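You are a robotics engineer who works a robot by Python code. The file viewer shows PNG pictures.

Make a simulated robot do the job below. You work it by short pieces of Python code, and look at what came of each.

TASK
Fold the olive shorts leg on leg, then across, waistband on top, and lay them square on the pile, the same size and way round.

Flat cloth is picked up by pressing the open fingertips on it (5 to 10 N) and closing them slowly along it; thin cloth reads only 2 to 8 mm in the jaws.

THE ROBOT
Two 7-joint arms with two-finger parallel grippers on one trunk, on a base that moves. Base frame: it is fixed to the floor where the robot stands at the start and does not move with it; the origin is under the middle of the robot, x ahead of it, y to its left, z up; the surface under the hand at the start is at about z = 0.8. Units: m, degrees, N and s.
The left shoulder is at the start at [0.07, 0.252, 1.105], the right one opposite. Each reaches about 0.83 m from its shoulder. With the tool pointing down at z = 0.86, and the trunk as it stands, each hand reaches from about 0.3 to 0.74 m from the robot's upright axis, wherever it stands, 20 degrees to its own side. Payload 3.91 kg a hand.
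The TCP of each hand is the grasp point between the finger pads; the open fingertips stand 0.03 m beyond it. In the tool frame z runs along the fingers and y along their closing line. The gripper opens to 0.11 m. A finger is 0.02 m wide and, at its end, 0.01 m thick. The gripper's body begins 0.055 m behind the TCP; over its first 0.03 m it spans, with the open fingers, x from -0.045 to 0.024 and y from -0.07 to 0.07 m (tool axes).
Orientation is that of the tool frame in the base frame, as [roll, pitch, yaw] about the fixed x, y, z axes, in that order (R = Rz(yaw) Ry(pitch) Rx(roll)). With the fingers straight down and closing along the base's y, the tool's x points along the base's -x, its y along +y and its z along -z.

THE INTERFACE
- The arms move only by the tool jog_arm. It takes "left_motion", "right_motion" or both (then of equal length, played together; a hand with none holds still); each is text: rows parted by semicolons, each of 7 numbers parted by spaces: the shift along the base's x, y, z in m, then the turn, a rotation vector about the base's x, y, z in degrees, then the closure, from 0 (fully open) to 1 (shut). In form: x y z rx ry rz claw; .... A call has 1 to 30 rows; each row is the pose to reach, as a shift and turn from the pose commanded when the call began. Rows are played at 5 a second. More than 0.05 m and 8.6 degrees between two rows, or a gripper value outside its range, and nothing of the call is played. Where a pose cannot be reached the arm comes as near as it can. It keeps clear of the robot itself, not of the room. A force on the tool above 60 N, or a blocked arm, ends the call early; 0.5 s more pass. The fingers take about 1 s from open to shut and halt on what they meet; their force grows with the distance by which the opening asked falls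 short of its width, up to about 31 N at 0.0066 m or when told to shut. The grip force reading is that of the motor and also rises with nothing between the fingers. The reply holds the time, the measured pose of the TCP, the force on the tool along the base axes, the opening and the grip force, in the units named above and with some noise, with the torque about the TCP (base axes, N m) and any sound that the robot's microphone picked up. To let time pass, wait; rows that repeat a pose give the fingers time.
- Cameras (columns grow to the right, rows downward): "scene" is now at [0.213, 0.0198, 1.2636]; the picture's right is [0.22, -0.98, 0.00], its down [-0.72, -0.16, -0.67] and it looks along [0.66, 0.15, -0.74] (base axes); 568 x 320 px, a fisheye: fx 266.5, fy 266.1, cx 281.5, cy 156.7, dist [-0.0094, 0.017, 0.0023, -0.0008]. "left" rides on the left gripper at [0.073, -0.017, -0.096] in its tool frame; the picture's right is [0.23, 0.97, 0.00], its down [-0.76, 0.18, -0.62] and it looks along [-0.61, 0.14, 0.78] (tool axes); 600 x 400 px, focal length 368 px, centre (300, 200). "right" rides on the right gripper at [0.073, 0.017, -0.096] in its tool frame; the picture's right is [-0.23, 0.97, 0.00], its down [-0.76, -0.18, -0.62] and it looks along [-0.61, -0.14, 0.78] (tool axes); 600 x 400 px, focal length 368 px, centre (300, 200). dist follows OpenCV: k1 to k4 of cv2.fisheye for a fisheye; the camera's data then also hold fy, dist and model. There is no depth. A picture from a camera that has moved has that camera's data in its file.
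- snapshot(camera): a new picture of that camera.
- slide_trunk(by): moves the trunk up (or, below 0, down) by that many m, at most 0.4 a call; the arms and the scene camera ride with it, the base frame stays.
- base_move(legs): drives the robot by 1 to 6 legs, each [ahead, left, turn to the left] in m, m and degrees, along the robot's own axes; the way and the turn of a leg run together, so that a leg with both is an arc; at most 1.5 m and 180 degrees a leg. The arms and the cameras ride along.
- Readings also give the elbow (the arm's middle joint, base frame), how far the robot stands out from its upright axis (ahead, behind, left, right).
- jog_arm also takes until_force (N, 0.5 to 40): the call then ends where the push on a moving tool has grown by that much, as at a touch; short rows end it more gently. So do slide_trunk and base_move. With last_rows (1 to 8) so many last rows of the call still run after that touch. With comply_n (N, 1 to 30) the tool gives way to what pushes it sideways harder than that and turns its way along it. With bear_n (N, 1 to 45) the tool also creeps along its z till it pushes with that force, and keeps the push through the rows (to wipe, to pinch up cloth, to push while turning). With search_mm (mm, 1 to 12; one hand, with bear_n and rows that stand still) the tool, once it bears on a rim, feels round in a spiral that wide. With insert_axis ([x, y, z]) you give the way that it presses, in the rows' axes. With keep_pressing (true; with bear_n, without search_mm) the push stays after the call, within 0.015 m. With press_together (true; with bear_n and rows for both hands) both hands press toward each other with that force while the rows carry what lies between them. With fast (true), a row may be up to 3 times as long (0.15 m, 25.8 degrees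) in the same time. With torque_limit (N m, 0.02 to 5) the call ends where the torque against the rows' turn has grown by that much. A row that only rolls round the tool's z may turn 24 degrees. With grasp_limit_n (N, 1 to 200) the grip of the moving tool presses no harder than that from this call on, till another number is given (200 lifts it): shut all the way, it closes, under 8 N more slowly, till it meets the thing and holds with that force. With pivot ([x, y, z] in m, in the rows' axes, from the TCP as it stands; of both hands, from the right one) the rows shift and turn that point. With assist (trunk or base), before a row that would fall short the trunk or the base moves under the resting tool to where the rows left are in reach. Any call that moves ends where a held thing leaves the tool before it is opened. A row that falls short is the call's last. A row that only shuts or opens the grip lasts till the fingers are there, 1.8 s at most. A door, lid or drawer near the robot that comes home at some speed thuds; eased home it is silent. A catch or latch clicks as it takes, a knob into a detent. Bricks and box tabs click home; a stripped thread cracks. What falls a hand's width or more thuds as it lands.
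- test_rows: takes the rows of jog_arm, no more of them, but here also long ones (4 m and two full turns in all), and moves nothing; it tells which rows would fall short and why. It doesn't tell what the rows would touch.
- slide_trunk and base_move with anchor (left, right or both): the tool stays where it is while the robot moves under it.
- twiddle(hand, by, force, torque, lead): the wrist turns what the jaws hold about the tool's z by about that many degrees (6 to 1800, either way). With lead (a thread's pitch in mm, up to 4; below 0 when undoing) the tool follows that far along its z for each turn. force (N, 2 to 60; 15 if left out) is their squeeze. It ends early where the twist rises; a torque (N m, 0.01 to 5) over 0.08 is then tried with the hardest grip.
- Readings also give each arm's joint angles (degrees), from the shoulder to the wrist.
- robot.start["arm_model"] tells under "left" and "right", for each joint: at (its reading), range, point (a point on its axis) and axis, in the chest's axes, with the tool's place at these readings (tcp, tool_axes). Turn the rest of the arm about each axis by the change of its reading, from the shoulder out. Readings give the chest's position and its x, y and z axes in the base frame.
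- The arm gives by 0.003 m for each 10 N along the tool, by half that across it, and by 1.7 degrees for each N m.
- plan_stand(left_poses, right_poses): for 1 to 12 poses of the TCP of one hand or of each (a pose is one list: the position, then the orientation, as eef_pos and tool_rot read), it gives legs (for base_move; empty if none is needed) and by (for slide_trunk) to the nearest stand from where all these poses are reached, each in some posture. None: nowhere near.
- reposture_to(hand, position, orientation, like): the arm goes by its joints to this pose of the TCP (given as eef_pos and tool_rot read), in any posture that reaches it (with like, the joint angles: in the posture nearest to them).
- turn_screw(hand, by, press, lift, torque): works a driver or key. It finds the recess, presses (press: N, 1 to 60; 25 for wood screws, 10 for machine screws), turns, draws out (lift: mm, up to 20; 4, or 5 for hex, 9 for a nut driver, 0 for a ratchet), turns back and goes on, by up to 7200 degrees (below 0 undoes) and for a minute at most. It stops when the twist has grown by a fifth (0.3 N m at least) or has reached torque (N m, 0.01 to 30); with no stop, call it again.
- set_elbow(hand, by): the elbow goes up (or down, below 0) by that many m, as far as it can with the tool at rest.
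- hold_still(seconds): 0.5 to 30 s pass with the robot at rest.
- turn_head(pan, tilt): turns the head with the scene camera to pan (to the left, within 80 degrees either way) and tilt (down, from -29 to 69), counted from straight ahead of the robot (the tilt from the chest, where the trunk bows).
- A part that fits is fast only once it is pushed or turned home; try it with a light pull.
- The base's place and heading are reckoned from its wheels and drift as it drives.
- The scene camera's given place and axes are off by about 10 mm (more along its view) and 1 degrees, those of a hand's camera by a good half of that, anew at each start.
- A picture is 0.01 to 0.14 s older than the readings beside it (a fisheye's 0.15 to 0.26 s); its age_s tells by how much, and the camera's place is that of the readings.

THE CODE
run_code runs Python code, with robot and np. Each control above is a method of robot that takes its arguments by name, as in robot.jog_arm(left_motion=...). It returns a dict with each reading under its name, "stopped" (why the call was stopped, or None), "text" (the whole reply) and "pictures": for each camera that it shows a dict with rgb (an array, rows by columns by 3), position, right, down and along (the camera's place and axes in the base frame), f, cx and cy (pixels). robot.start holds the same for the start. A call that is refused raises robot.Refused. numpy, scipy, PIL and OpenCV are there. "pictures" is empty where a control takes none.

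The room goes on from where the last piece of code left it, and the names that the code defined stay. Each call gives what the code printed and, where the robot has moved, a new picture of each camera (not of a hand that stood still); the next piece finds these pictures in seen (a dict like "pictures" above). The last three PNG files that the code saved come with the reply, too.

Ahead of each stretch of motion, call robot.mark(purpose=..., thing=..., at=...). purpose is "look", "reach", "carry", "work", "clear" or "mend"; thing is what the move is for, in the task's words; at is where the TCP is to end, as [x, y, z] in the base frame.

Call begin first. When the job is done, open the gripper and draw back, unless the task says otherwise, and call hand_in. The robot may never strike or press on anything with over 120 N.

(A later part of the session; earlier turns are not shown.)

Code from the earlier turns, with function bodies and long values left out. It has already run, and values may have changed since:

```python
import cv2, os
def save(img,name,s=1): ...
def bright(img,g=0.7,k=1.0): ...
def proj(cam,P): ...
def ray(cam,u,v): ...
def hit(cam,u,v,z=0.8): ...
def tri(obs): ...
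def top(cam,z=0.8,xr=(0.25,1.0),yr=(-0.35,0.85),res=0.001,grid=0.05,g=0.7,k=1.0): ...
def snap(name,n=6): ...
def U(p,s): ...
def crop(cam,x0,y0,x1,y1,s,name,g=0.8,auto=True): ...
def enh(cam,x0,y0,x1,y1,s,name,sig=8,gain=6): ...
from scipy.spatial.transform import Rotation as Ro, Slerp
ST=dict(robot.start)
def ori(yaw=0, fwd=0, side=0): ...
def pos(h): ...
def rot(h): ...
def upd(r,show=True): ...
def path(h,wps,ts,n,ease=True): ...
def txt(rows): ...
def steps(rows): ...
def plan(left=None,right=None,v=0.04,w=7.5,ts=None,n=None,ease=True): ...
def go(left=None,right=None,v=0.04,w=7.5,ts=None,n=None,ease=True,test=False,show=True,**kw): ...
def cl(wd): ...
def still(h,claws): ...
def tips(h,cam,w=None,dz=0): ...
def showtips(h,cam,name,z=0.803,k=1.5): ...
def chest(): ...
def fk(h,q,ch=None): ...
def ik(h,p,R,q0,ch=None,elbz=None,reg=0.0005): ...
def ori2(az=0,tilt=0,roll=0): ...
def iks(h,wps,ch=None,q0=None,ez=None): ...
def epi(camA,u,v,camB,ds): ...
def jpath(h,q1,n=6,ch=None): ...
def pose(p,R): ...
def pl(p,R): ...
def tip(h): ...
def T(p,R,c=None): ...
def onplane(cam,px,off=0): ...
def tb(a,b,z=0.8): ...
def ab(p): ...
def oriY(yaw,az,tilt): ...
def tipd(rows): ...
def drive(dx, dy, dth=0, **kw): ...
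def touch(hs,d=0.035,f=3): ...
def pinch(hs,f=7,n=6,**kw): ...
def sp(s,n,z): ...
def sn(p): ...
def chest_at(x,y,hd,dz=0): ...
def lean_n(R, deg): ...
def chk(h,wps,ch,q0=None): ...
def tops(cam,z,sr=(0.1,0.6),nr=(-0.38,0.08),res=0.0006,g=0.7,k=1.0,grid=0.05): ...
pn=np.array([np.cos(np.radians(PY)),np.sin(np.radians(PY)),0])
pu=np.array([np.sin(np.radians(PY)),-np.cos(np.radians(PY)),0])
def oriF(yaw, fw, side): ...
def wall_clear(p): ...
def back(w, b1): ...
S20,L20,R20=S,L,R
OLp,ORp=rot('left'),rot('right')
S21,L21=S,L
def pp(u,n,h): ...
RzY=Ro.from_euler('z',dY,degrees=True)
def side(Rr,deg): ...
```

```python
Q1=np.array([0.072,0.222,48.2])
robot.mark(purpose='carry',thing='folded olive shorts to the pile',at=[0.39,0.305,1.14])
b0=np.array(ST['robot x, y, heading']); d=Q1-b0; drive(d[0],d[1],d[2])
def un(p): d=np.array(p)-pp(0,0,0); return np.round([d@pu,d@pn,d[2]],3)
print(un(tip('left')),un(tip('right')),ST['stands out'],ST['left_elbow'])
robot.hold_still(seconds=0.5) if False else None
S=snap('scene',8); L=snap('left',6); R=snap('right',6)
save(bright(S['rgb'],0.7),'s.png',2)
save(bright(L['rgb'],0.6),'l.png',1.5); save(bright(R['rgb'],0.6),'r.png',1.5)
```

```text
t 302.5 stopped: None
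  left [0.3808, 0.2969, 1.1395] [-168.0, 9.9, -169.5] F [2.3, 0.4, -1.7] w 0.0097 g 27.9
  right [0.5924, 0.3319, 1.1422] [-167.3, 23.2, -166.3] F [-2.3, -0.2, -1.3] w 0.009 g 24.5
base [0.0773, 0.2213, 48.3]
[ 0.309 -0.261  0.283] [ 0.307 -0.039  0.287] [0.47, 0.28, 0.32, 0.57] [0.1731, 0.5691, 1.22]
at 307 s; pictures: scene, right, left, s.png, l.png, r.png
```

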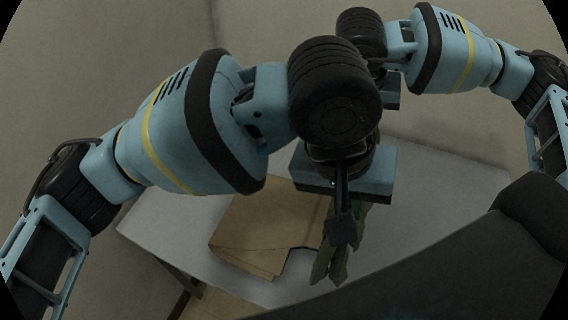

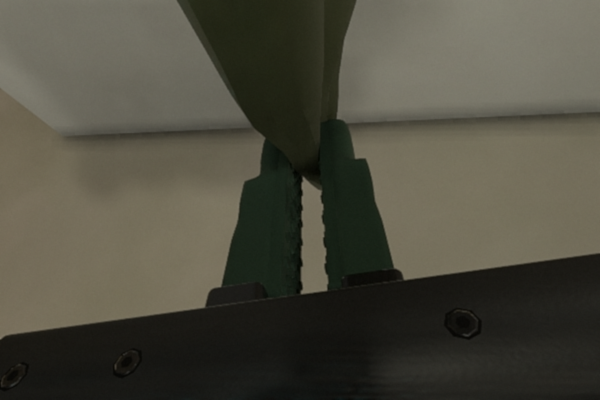

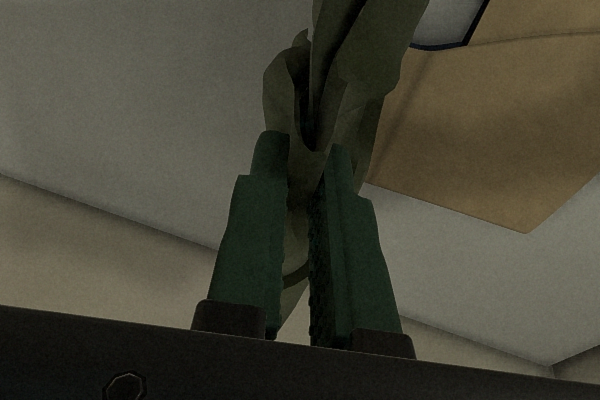

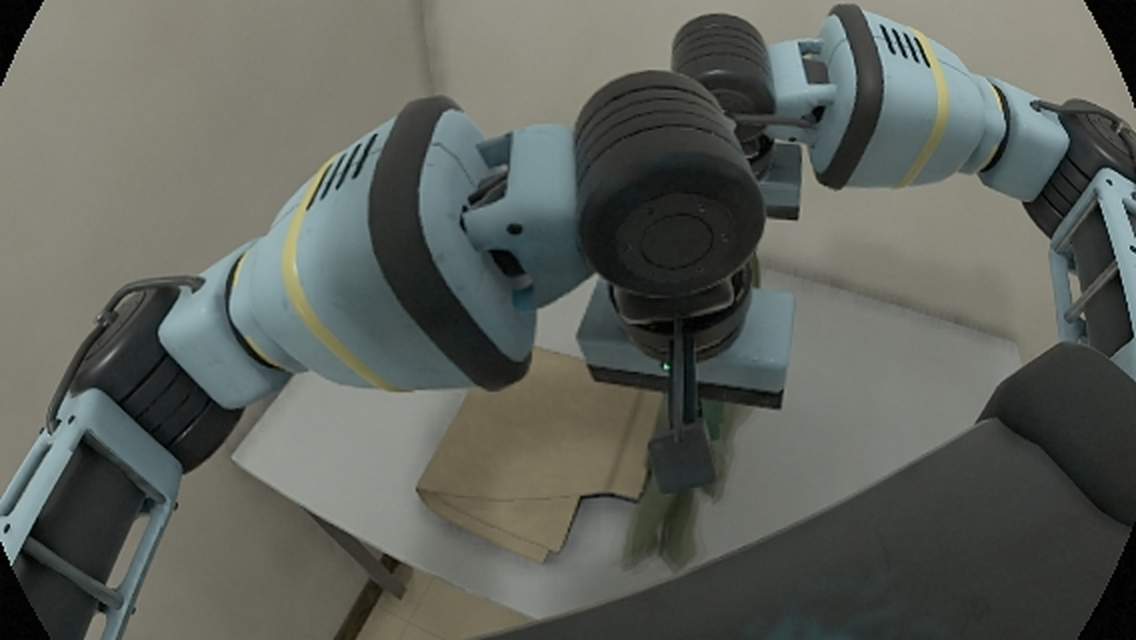

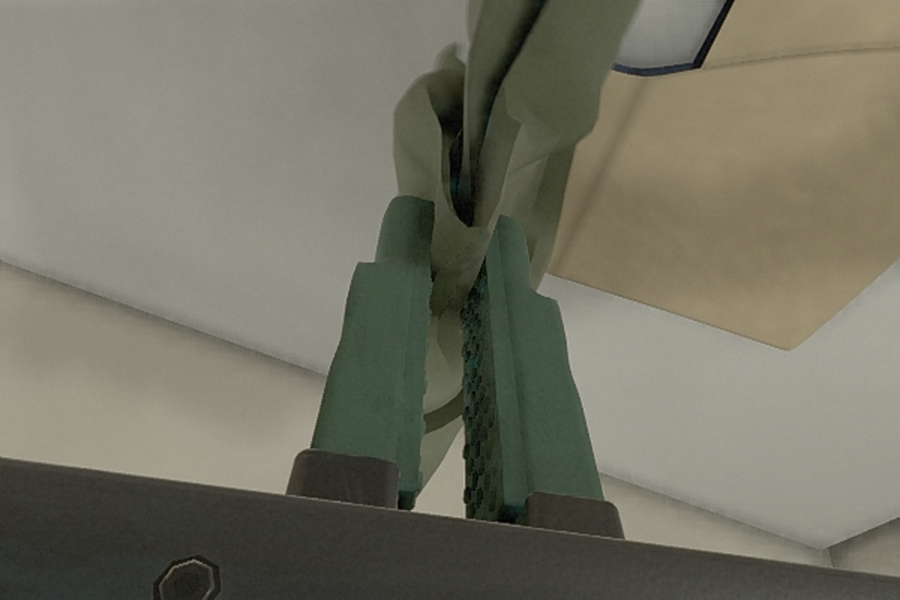

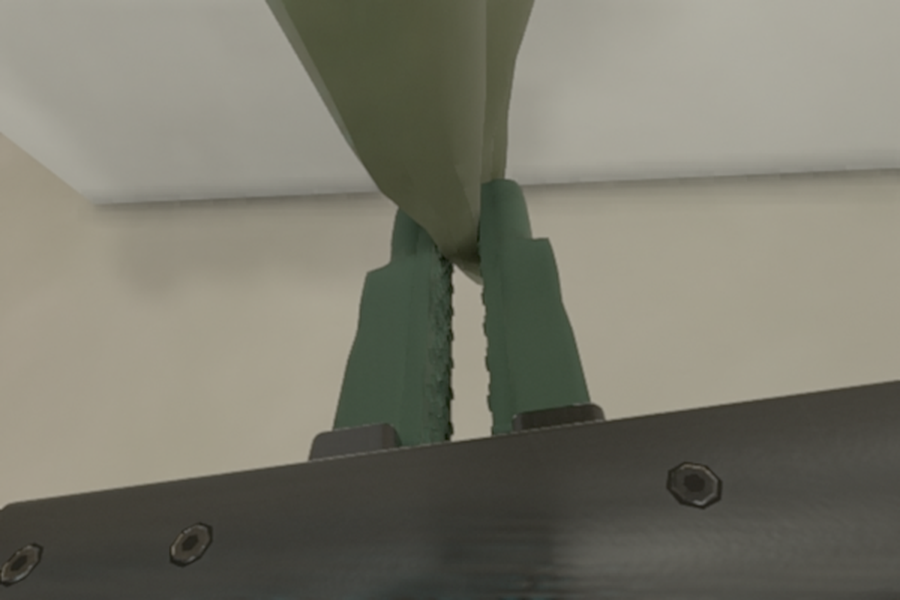

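```python
S=snap('scene',8); L=snap('left',6); S22,L22=S,L
def topp(cam,z,ur=(-0.06,0.36),nr=(-0.37,0.06),res=0.0006,g=0.7,k=1.0,grid=0.05,poly=None):
    ss=np.arange(ur[0],ur[1],res); nn=np.arange(nr[1],nr[0],-res)
    Nn,Ss=np.meshgrid(nn,ss,indexing='ij')
    Pq=np.stack([0.595+Ss*pu[0]+Nn*pn[0],0.638+Ss*pu[1]+Nn*pn[1],np.full_like(Ss,z)],-1)
    uv=proj(cam,Pq).astype(np.float32)
    im=cv2.remap(np.asarray(cam['rgb'],np.float32),uv[...,0],uv[...,1],cv2.INTER_CUBIC)
    im=bright(np.clip(im,0,255),g,k).copy(); ov=im.copy()
    for n in np.arange(np.ceil(nr[0]/grid)*grid,nr[1],grid):
        r=int(round((nr[1]-n)/res)); cv2.line(ov,(0,r),(im.shape[1],r),(255,255,0),1)
    for s in np.arange(np.ceil(ur[0]/grid)*grid,ur[1],grid):
        c=int(round((s-ur[0])/res)); cv2.line(ov,(c,0),(c,im.shape[0]),(255,255,0),1)
    im=cv2.addWeighted(ov,0.2,im,0.8,0)
    for n in np.arange(np.ceil(nr[0]/grid)*grid,nr[1],grid):
        r=int(round((nr[1]-n)/res)); cv2.putText(im,'%.2f'%n,(2,r-2),0,0.4,(255,0,0),1)
    for s in np.arange(np.ceil(ur[0]/grid)*grid,ur[1],grid):
        c=int(round((s-ur[0])/res)); cv2.putText(im,'%.2f'%s,(c-14,12),0,0.4,(255,0,0),1)
    if poly is not None:
        q=np.array([[(a-ur[0])/res,(nr[1]-b)/res] for a,b in poly]).round().astype(np.int32); cv2.polylines(im,[q],True,(255,0,255),1)
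    return im
save(np.hstack([topp(S,0.826),topp(L,0.826,g=0.55)]),'t.png')
p,e=tri([(L,466,46),(S,290.5,248.5)]); print(un(p),e)
p,e=tri([(L,527,233),(S20,157,146)]); print(un(p),e)
p,e=tri([(S,208,245),(S20,117,204.5)]); print(un(p),e)
```

```text
[ 0.209 -0.239  0.061] [array([0.5, 0.8]), array([0.2, 0.3])]
[-0.062  0.041 -0.061] [array([-0.8,  0.3]), array([-0.3,  0.2])]
[-0.    -0.276 -0.012] [array([ 0.5, -0.9]), array([-0.4,  0.7])]
at 307 s; pictures: t.png
```

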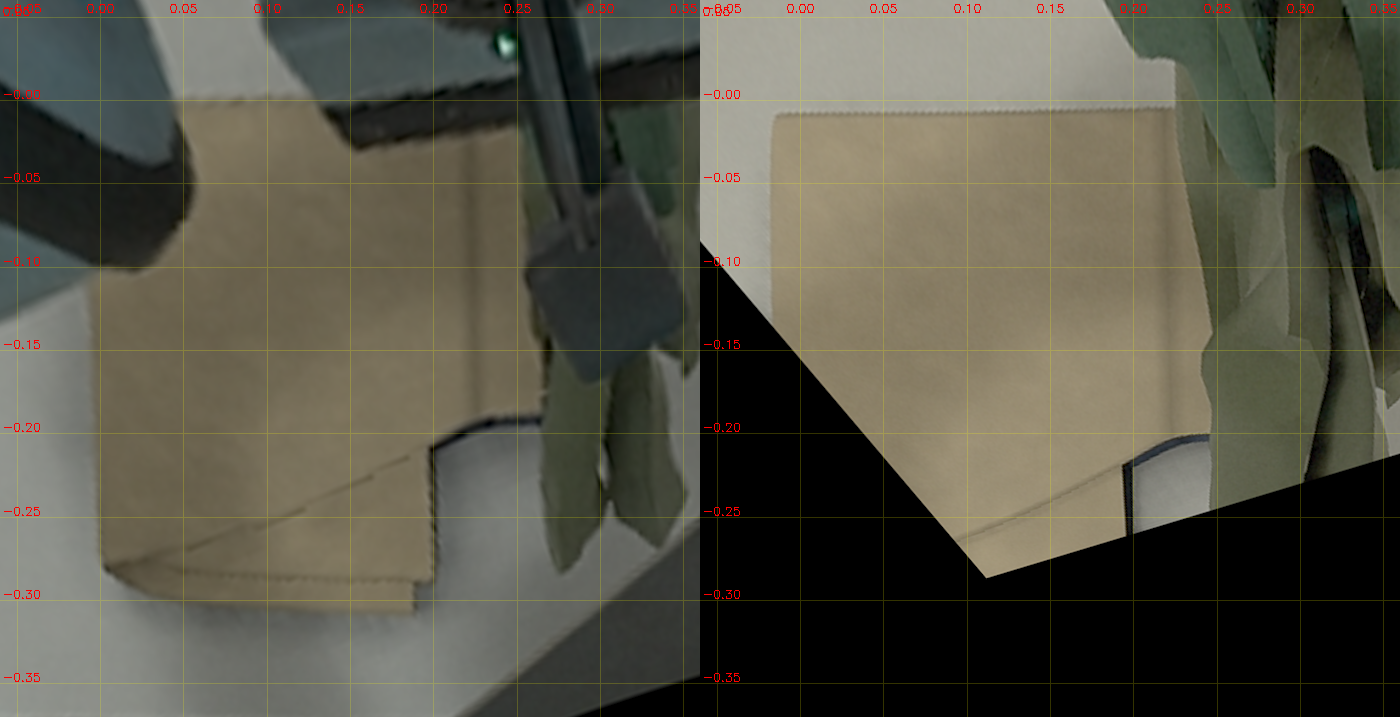

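```python
Rz3=Ro.from_euler('z',2.5,degrees=True)
OL2=Rz3*rot('left'); OR2=Rz3*rot('right')
def W2(u,h,sl=0,sr=0,dn=0): return T(pp(u+0.010,-0.254+dn,h-0.003),side(OL2,sl)),T(pp(u,-0.037+dn,h),side(OR2,sr))
robot.mark(purpose='carry',thing='folded olive shorts onto the pile',at=[float(x) for x in W2(0.008,0.012,8,6)[0][0].round(3)])
ws=[W2(0.295,0.228,3,3),W2(0.268,0.182,6,6),W2(0.235,0.162,8,6)]
WL=[w[0] for w in ws]; WR=[w[1] for w in ws]
t=go(left=WL,right=WR,v=0.018,test=True); print(tipd(plan(WL,WR,0.018)))
if 'every row' in t['text']:
    go(left=WL,right=WR,v=0.018)
    S=snap('scene',8); L=snap('left',6); R=snap('right',6)
    crop(S,190,130,400,320,5,'s.png')
    save(bright(L['rgb'],0.6),'l.png',1.5); save(bright(R['rgb'],0.6),'r.png',1.5)
```

```text
12 rows; every row is in reach
[0.22  0.219 0.218 0.217 0.217 0.217 0.217 0.217 0.217 0.217 0.217 0.217]
t 309.9 stopped: None
  left [0.3764, 0.3658, 1.0149] [-160.0, 9.3, -165.7] F [0.4, 0.2, -1.1] w 0.0095 g 28.2
  right [0.5822, 0.4075, 1.0164] [-161.3, 22.6, -161.6] F [-0.5, 0.4, -0.8] w 0.0088 g 23.9
   left joints allow a turn about the tool's z of: [230.0, -130.0] | right joints allow a turn about the tool's z of: [260.0, -90.0]
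at 311 s; pictures: scene, right, left, s.png, l.png, r.png
```

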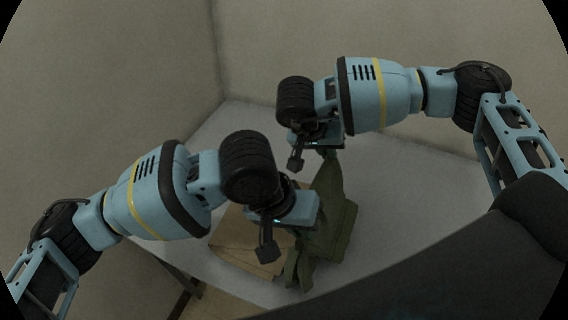

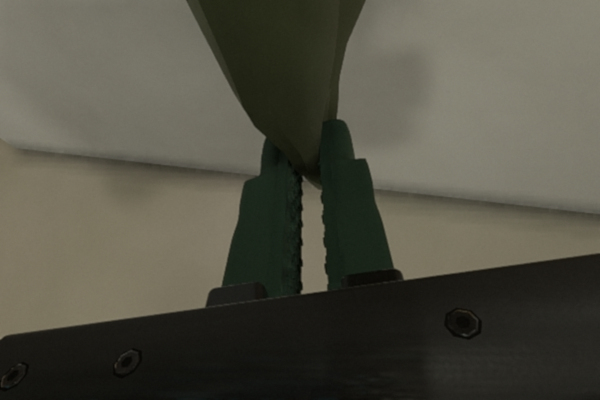

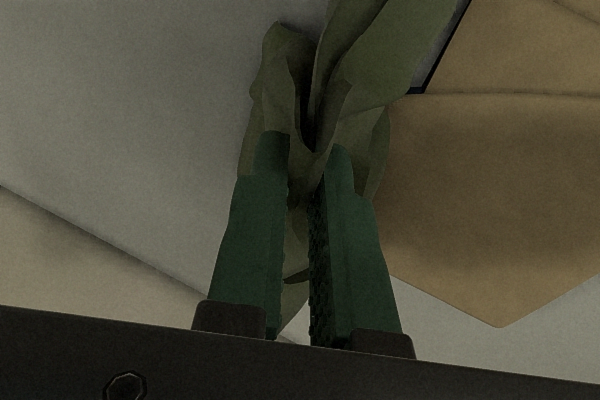

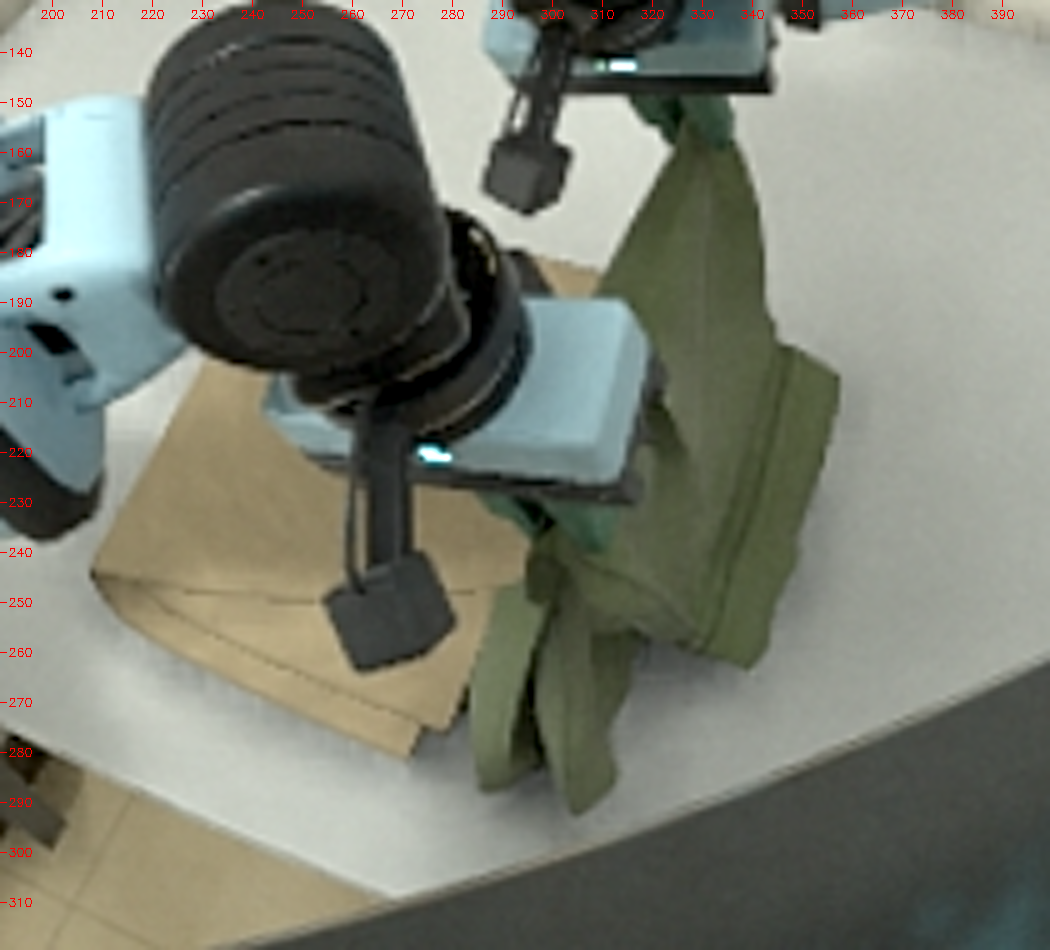

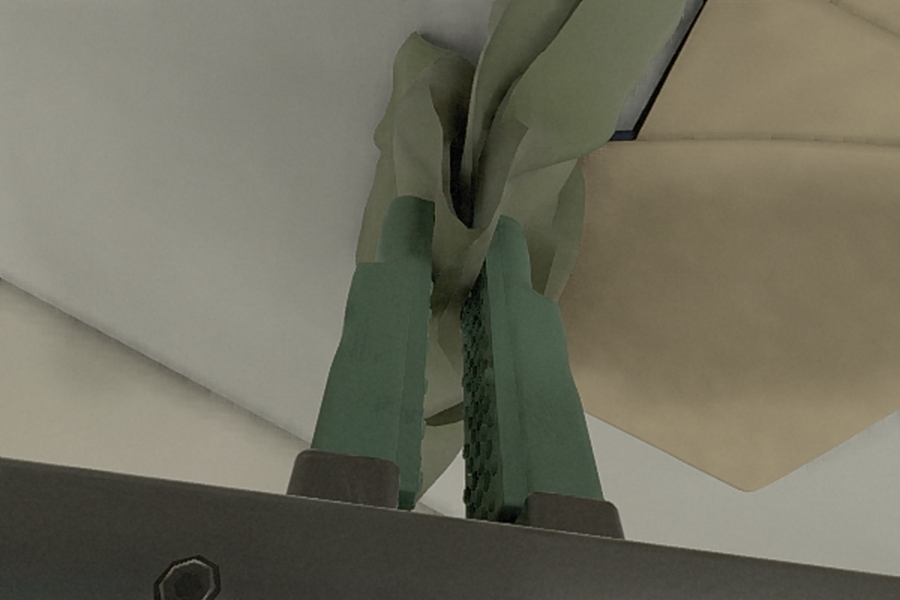

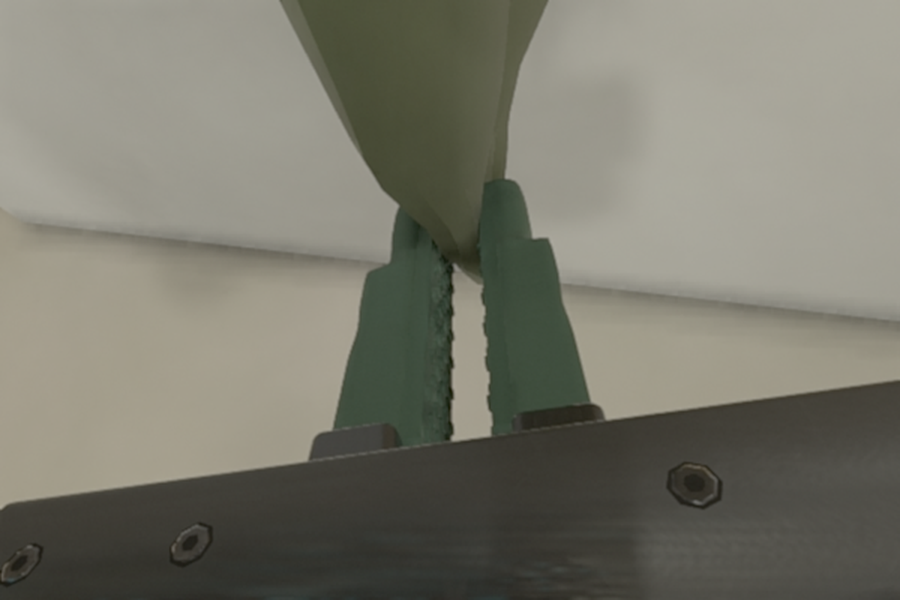

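```python
for u,v in ((357,205),(340,263)): print(un(hit(S,u,v,0.806)))
Q=np.array([0.074,0.272,50.5]); ch=chest_at(*Q)
for i,h in enumerate(('left','right')):
    o=chk(h,[W2(0.15,0.14,8,6)[i],W2(0.08,0.07,8,6)[i],W2(0.005,0.012,8,6)[i],W2(-0.02,0.04,6,2)[i]],ch)
    print(h,np.round([x[1] for x in o],3),o[-2][0].round(0),'wall',round(wall_clear(o[-1][3]),3))
b0=np.array(ST['robot x, y, heading']); d=Q-b0; drive(d[0],d[1],d[2])
print(un(tip('left')),un(tip('right')))
S=snap('scene',8); L=snap('left',6)
crop(S,190,130,400,320,5,'s.png')
save(bright(L['rgb'],0.6),'l.png',1.5)
```

```text
[ 0.331 -0.007 -0.022]
[ 0.328 -0.198 -0.022]
left [0. 0. 0. 0.] [ 66.  20. -82.  86.  74. -67.  24.] wall 0.112
right [0. 0. 0. 0.] [  81.   -2. -107.   37. -114.   82.  -96.] wall 0.491
t 313.5 stopped: stopped in leg 1: the robot was blocked (the scanner: something stands in the base's way); the commanded pose is now the measured one
  left [0.3745, 0.3957, 1.0146] [-160.0, 9.3, -164.7] F [0.6, 0.3, -1.4] w 0.0095 g 27.8
  right [0.5794, 0.4413, 1.016] [-160.6, 22.2, -160.4] F [-0.4, 0.3, -1.0] w 0.0088 g 23.9
   stops so far: 1 | stopped in leg 1: the robot was blocked (the scanner: something stands in the base's way); the commanded pose is now the measured one
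base [0.0753, 0.2484, 49.4]
[ 0.214 -0.251  0.159] [ 0.2   -0.035  0.162]
at 313 s; pictures: scene, right, left, s.png, l.png
```

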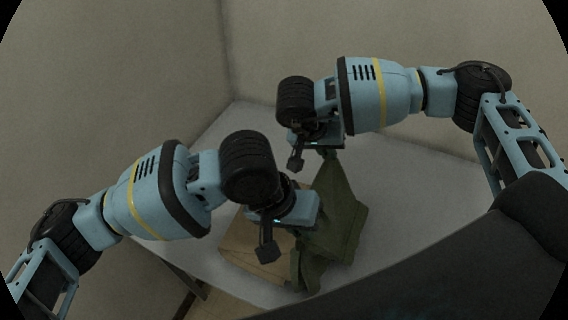

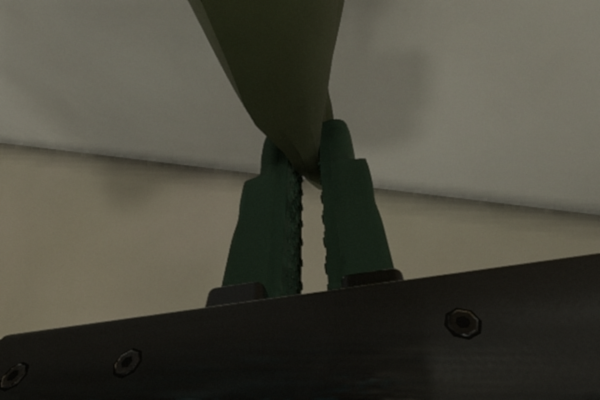

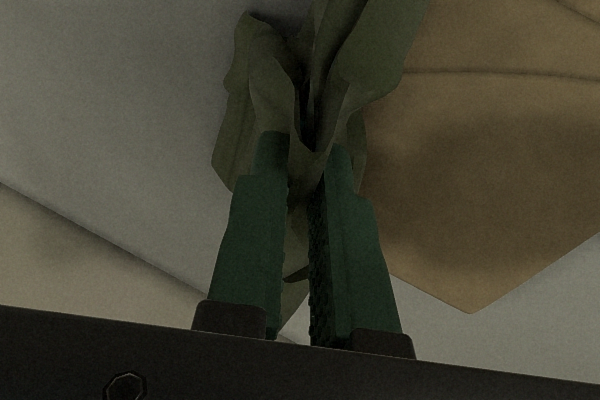

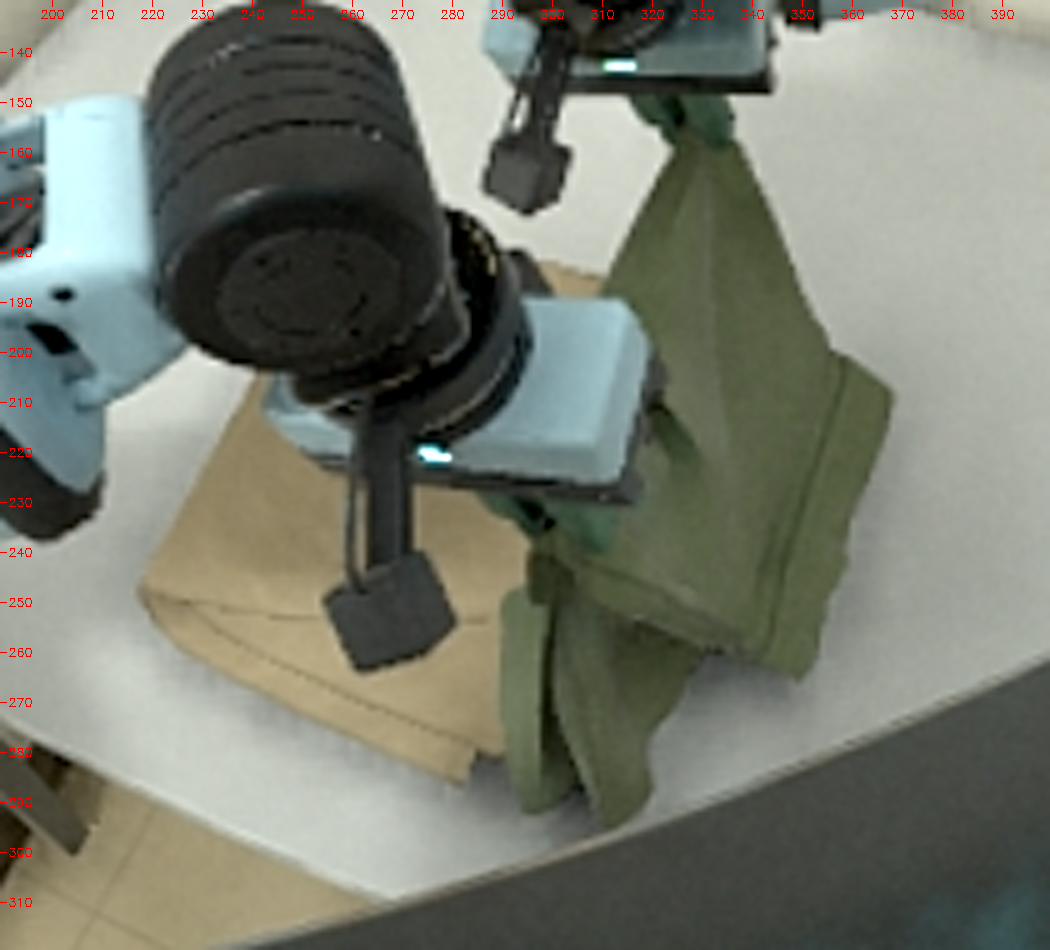

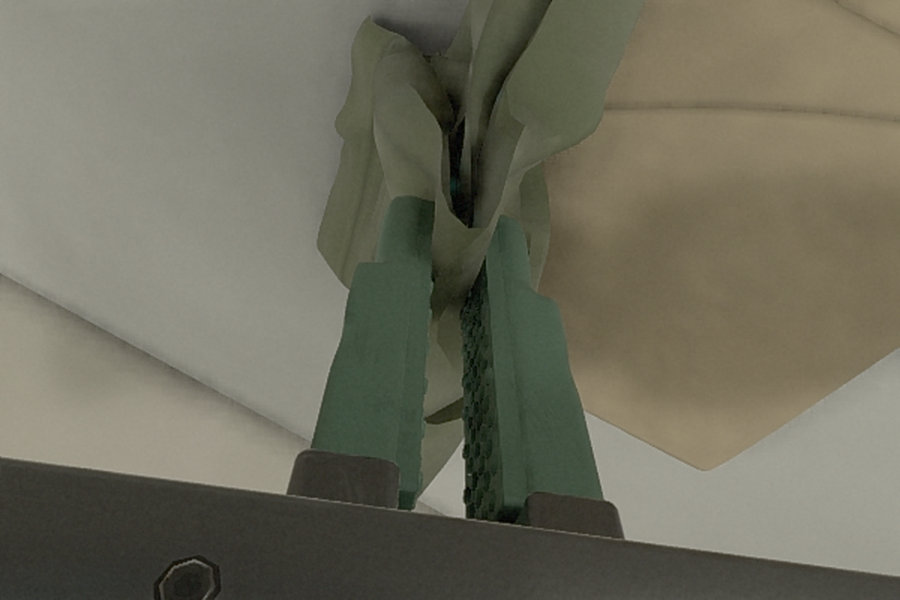

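```python
print(ST['text'][:1500])
for sr in (6,3,0):
    for i,h in enumerate(('left','right')):
        o=chk(h,[W2(0.15,0.14,8,6)[i],W2(0.08,0.07,8,(sr+6)/2)[i],W2(0.005,0.012,8,sr)[i],W2(-0.005,0.05,6,sr-4)[i]],chest())
        print(sr,h,np.round([x[1] for x in o],3),o[-2][0].round(0),'wall',round(wall_clear(o[-1][3]),3))
    ws=[W2(0.15,0.135,8,6),W2(0.08,0.07,8,(sr+6)/2),W2(0.03,0.022,8,sr),W2(0.005,0.013,8,sr)]
    t=go(left=[w[0] for w in ws],right=[w[1] for w in ws],v=0.018,test=True)
```

```text
clock: 313.5
left_eef_pos: [0.3745, 0.3957, 1.0146]
left_tool_rot: [-160.0, 9.3, -164.7]
left_wrist_force: [0.6, 0.3, -1.4]
left_moment: [-0.05, 0.01, -0.03]
left_width: 0.0095
left_gripper_force: 27.8
left_joint angles: [75.6, 3.2, -79.7, 102.5, 71.4, -81.1, 59.1]
left_elbow: [0.097, 0.6451, 1.132]
right_eef_pos: [0.5794, 0.4413, 1.016]
right_tool_rot: [-160.6, 22.2, -160.4]
right_wrist_force: [-0.4, 0.3, -1.0]
right_moment: [-0.06, 0.04, -0.05]
right_width: 0.0088
right_gripper_force: 23.9
right_joint angles: [100.0, 36.3, -105.0, 100.9, -110.7, 97.9, -80.6]
right_elbow: [0.588, 0.1939, 1.2571]
trunk travel left (down, up): [-0.509, 0.005]
robot x, y, heading: [0.0753, 0.2484, 49.4]
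stands out: [0.52, 0.28, 0.31, 0.5]
chest position: [0.0666, 0.2377, 1.2589]
chest axes: [[0.6421, 0.753, -0.1438], [-0.7609, 0.6488, 0.0001], [0.0933, 0.1094, 0.9896]]
head pan, tilt: [-18.0, 45.1]
stops so far: 1
stopped in leg 1: the robot was blocked (the scanner: something stands in the base's way); the commanded pose is now the measured one
6 left [0. 0. 0. 0.] [ 66.  22. -81.  84.  76. -67.  21.] wall 0.13
6 right [0.    0.    0.004 0.   ] [  78.  -16. -105.   11. -114.   76. -108.] wall 0.503
19 rows; right hand would fall short: row 19 (row 19: the arm is stretched; short by 0.008 m and 0.0 degrees; the last pose is in reach with the trunk moved by -0.1 m; with assist the robot looks for a place from which the rows are in reach)
3 left [0. 0. 0. 0.] [ 66.  22. -81.  84.  76. -67.  21.] wall 0.13
3 right [0. 0. 0. 0.] [  79.  -12. -105.   19. -113.   76. -104.] wall 0.518
19 rows; every row is in reach
0 left [0. 0. 0. 0.] [ 66.  22. -81.  84.  76. -67.  21.] wall 0.13
0 right [0. 0. 0. 0.] [  81.   -5. -105.   32. -115.   76.  -97.] wall 0.531
19 rows; every row is in reach
at 313 s; pictures: scene
```

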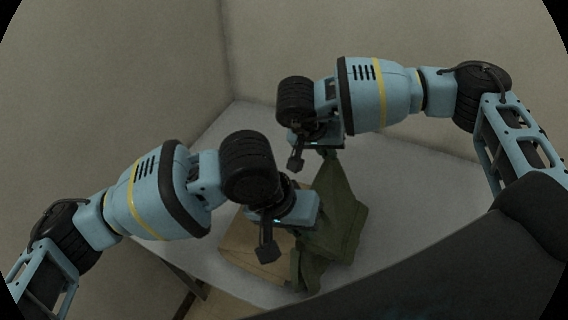

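```python
ws=[W2(0.15,0.137,8,6),W2(0.08,0.07,8,4),W2(0.032,0.027,8,2)]
WL=[w[0] for w in ws]; WR=[w[1] for w in ws]
t=go(left=WL,right=WR,v=0.018,test=True)
if 'every row' in t['text']:
    go(left=WL,right=WR,v=0.018)
    print(un(tip('left')),un(tip('right')),ST['left_elbow'],wall_clear(np.array(ST['left_elbow'])))
    S=snap('scene',8); L=snap('left',6); R=snap('right',6)
    crop(S,190,130,400,320,5,'s.png')
    save(bright(L['rgb'],0.6),'l.png',1.5); save(bright(R['rgb'],0.6),'r.png',1.5)
```

```text
17 rows; every row is in reach
t 317.2 stopped: None
  left [0.3436, 0.5642, 0.88] [-159.8, 9.2, -165.7] F [0.8, -0.4, -0.4] w 0.0095 g 28.3
  right [0.5497, 0.6043, 0.8824] [-165.1, 23.1, -162.9] F [-0.6, -0.8, 0.4] w 0.009 g 24.9
   left joints allow a turn about the tool's z of: [200.0, -150.0] | right joints allow a turn about the tool's z of: [280.0, -80.0] | stops so far: 1
[ 0.043 -0.255  0.024] [ 0.032 -0.038  0.028] [0.0001, 0.684, 1.09] 0.1440218984375578
at 317 s; pictures: scene, right, left, s.png, l.png, r.png
```

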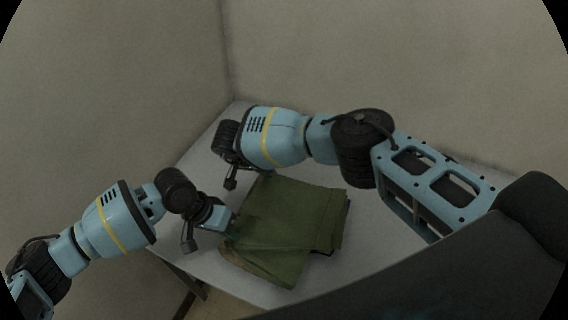

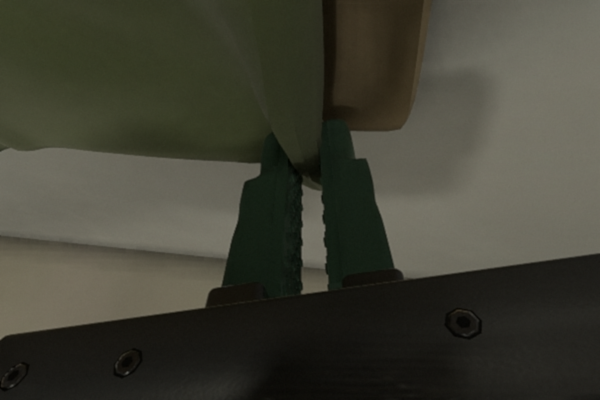

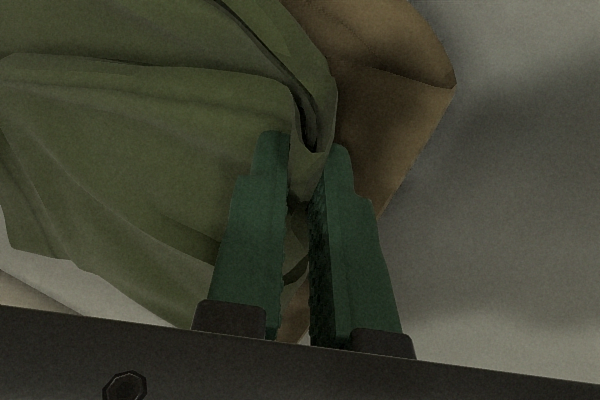

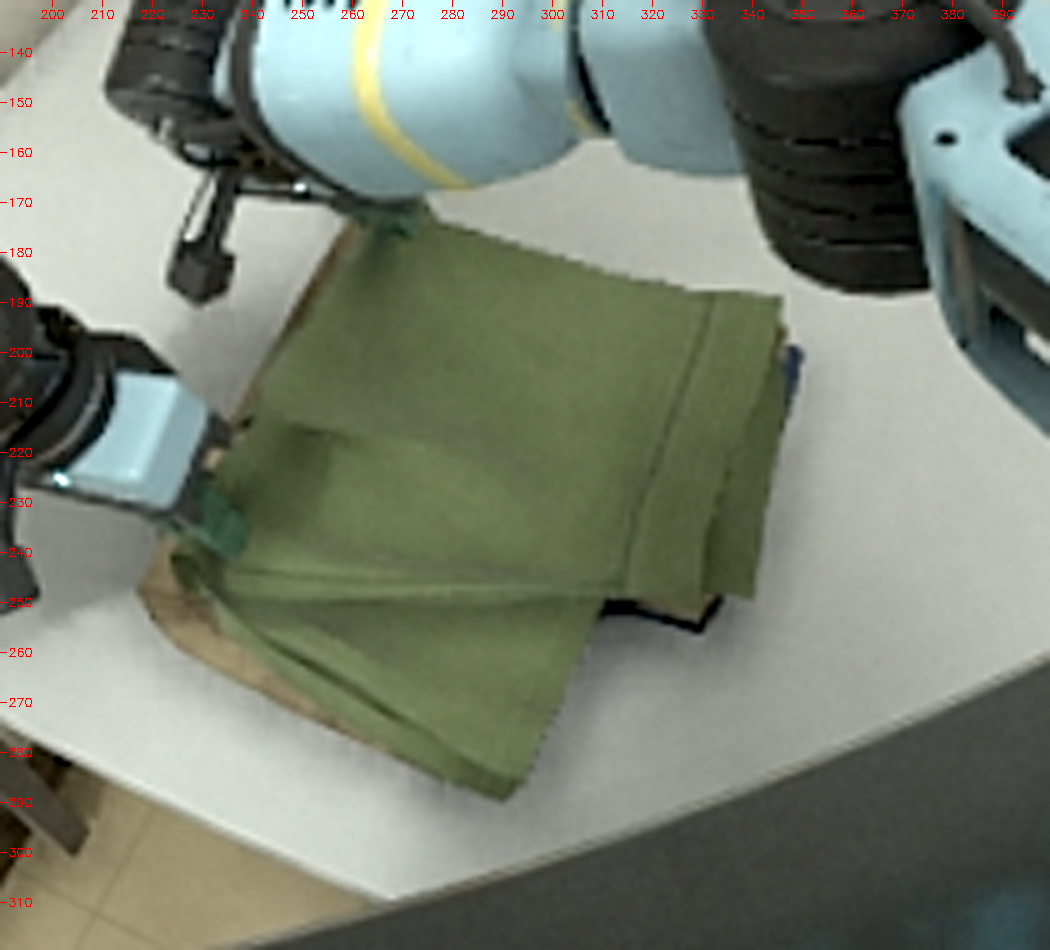

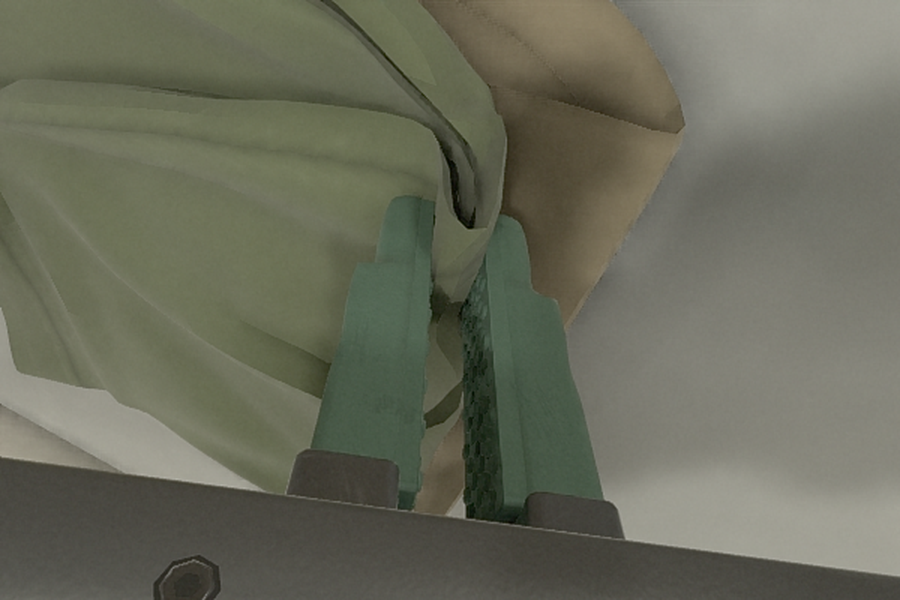

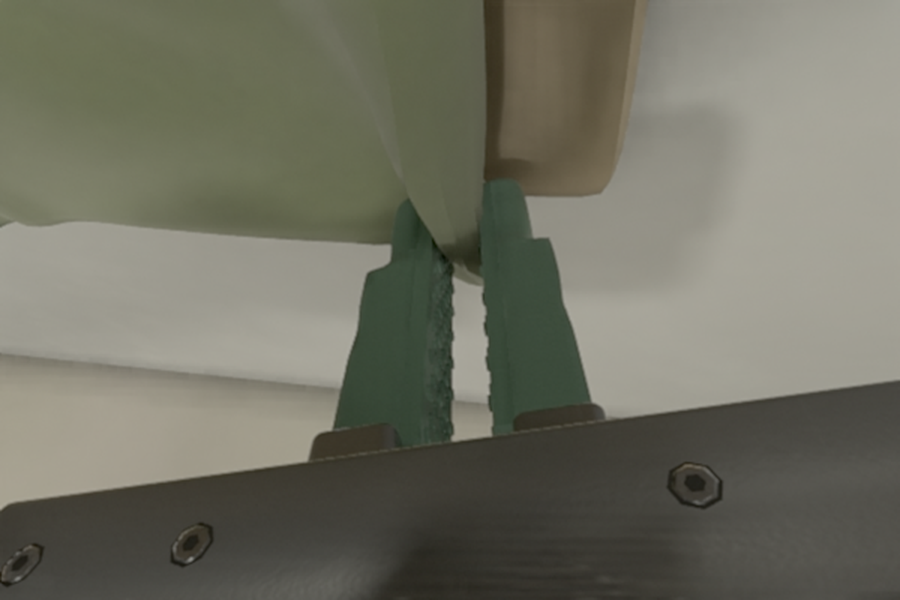

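```python
tanS=[(-0.011,0.0),(0.267,0.002),(0.268,-0.19),(0.225,-0.193),(0.198,-0.209),(0.2,-0.287),(0.188,-0.306),(0.04,-0.298),(0.002,-0.28)]
save(np.hstack([topp(S,0.84,poly=tanS),topp(S,0.826,poly=tanS)]),'t.png')
save(np.hstack([topp(L,0.828,g=0.55,ur=(-0.06,0.2)),topp(R,0.828,g=0.55,ur=(-0.06,0.2))]),'t2.png')
```

```text
at 317 s; pictures: t.png, t2.png
```

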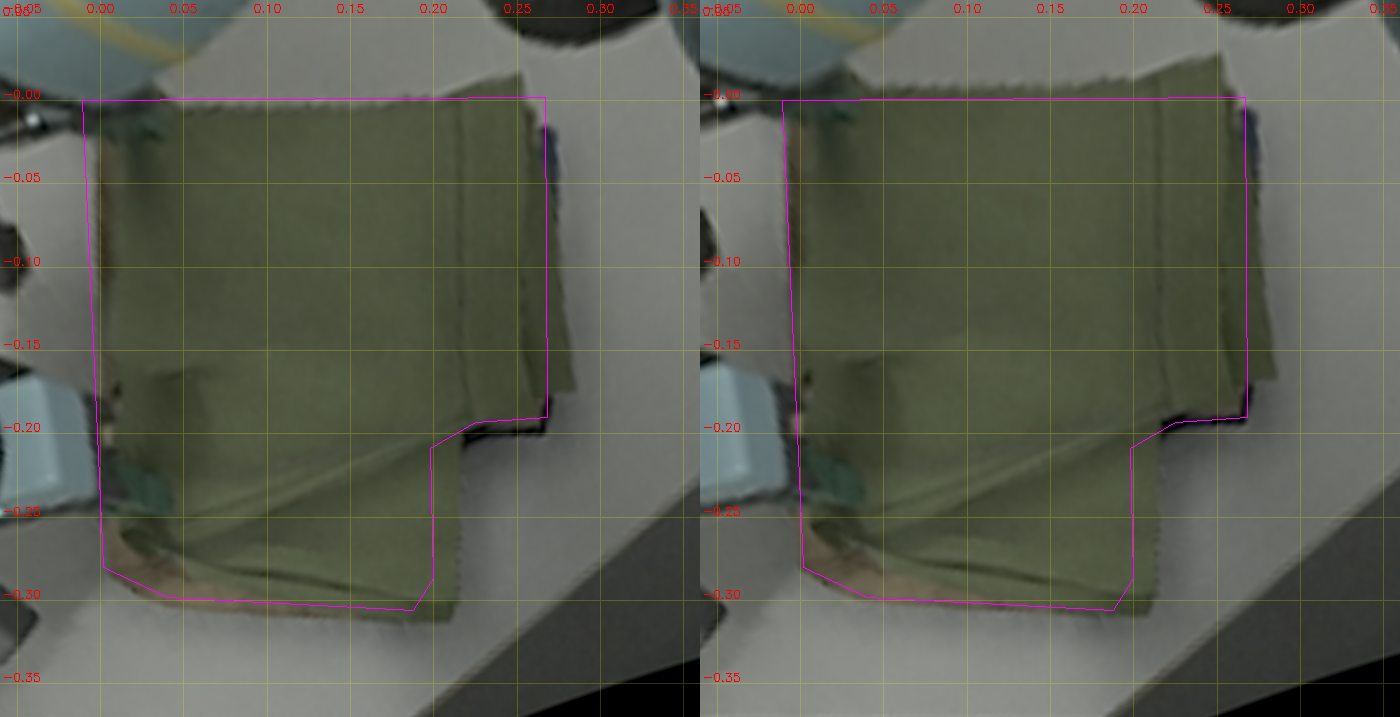

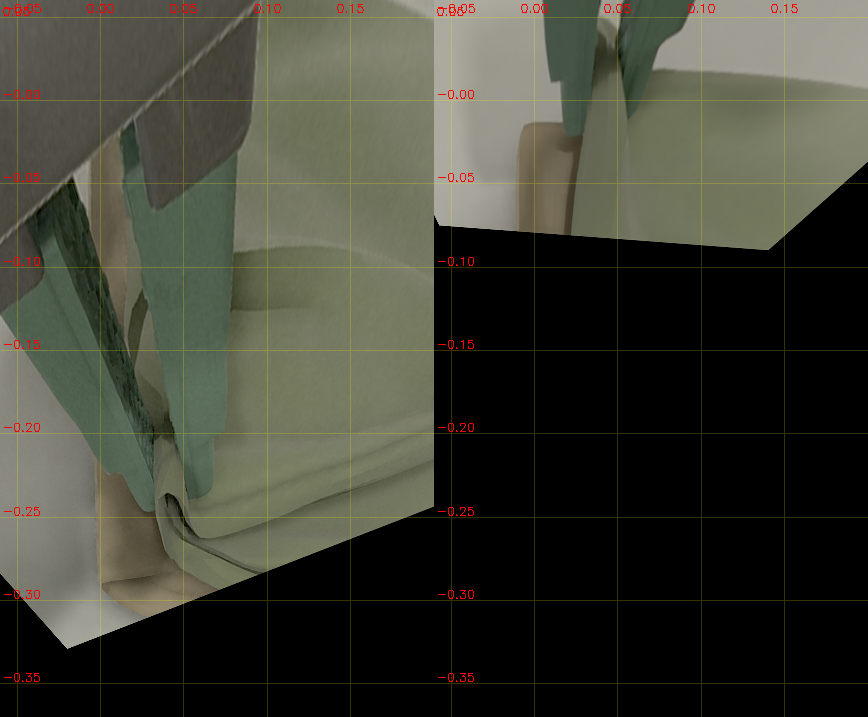

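```python
wl=T(pp(0.025,-0.257,0.015),side(OL2,8)); wr=T(pp(0.015,-0.040,0.022),side(OR2,2))
t=go(left=[wl],right=[wr],v=0.008,test=True)
if 'every row' in t['text']:
    go(left=[wl],right=[wr],v=0.008)
    print(un(tip('left')),un(tip('right')))
    S=snap('scene',8); L=snap('left',6); R=snap('right',6)
    save(topp(S,0.838,poly=tanS),'t.png')
    save(np.hstack([bright(L['rgb'],0.6),bright(R['rgb'],0.6)]),'b.png',1.2)
```

```text
4 rows; every row is in reach
t 318.3 stopped: None
  left [0.3387, 0.5812, 0.8713] [-159.6, 9.3, -165.7] F [1.3, -1.5, 1.3] w 0.0097 g 28.8
  right [0.5448, 0.6206, 0.8767] [-165.0, 23.1, -162.9] F [0.1, -1.3, 2.1] w 0.009 g 25.3
   left joints allow a turn about the tool's z of: [190.0, -180.0] | right joints allow a turn about the tool's z of: [270.0, -70.0] | stops so far: 1
[ 0.025 -0.257  0.016] [ 0.015 -0.04   0.022]
at 318 s; pictures: scene, right, left, t.png, b.png
```

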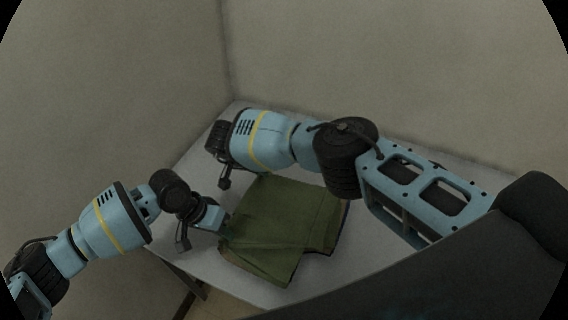

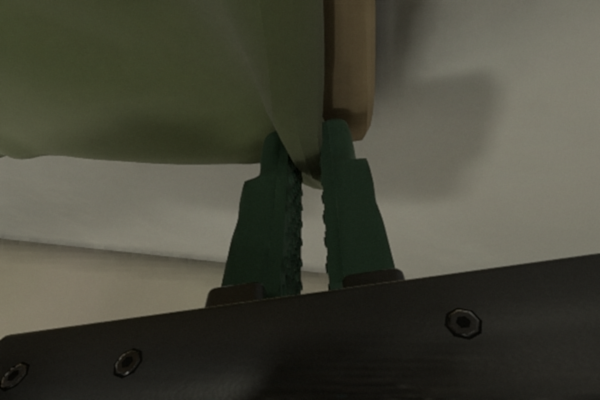

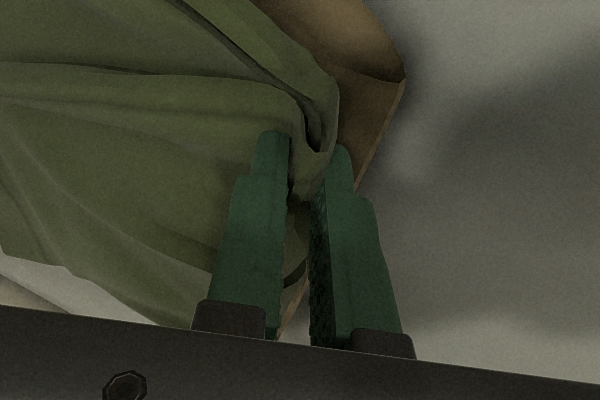

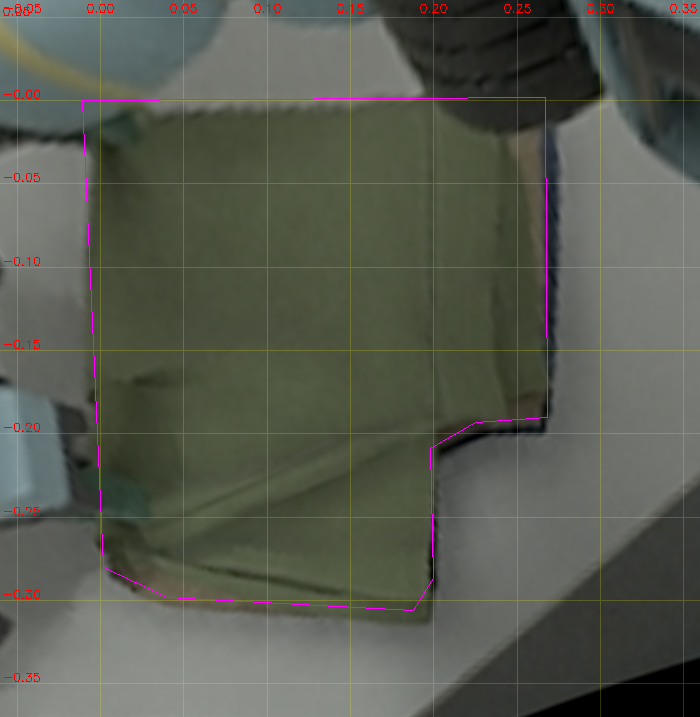

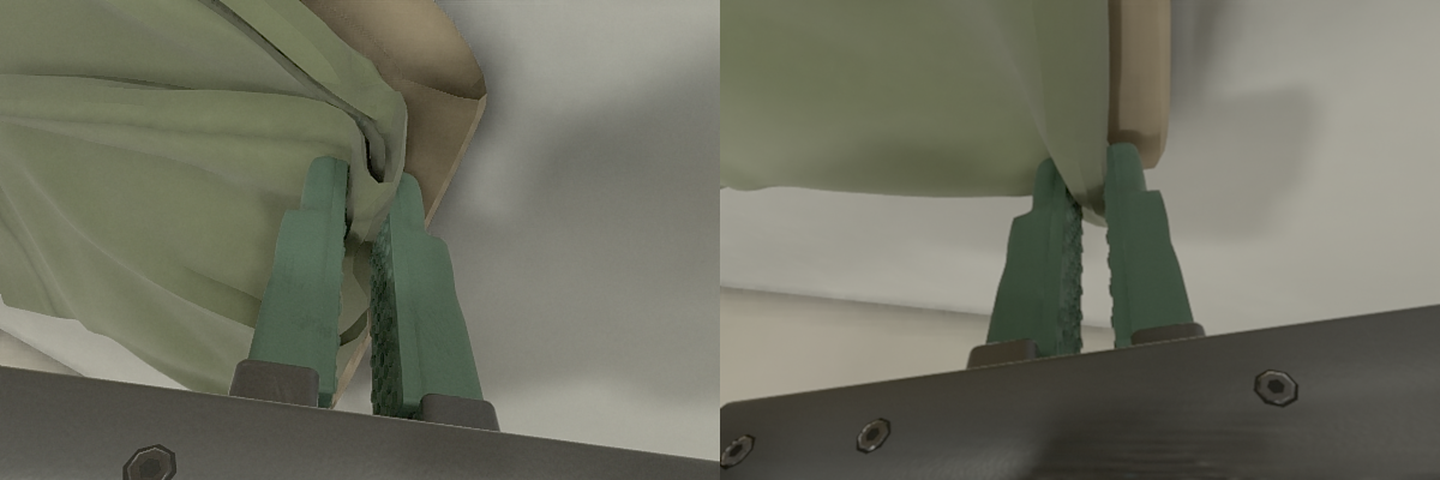

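```python
robot.mark(purpose='clear',thing='olive shorts on the pile',at=[0.335,0.59,0.96])
WL=[T(pp(0.028,-0.257,0.022),side(OL2,8),cl(0.024)),T(pp(0.027,-0.257,0.04),side(OL2,8),cl(0.036)),T(pp(0.015,-0.257,0.10),side(OL2,4),cl(0.05))]
WR=[T(pp(0.018,-0.040,0.028),side(OR2,2),cl(0.024)),T(pp(0.017,-0.040,0.046),side(OR2,2),cl(0.036)),T(pp(0.012,-0.040,0.106),side(OR2,0),cl(0.05))]
kw=dict(left=WL,right=WR,ts=np.array([3,5,8.]),n=8,ease=False)
t=go(**kw,test=True)
if 'every row' in t['text']:
    go(**kw)
    S=snap('scene',8); L=snap('left',6); R=snap('right',6)
    save(topp(S,0.84,poly=tanS),'t.png')
    save(bright(L['rgb'],0.6),'l.png',1.5); save(bright(R['rgb'],0.6),'r.png',1.5)
```

```text
8 rows; every row is in reach
t 320.6 stopped: None
  left [0.3375, 0.5891, 0.9555] [-164.6, 9.6, -166.3] F [0.3, 0.1, -0.4] w 0.0495 g 0.1
  right [0.5454, 0.6237, 0.9605] [-167.4, 22.9, -164.0] F [0.4, 1.0, 0.2] w 0.0505 g 0.1
   left joints allow a turn about the tool's z of: [200.0, -170.0] | right joints allow a turn about the tool's z of: [280.0, -80.0] | stops so far: 1
at 321 s; pictures: scene, right, left, t.png, l.png, r.png
```

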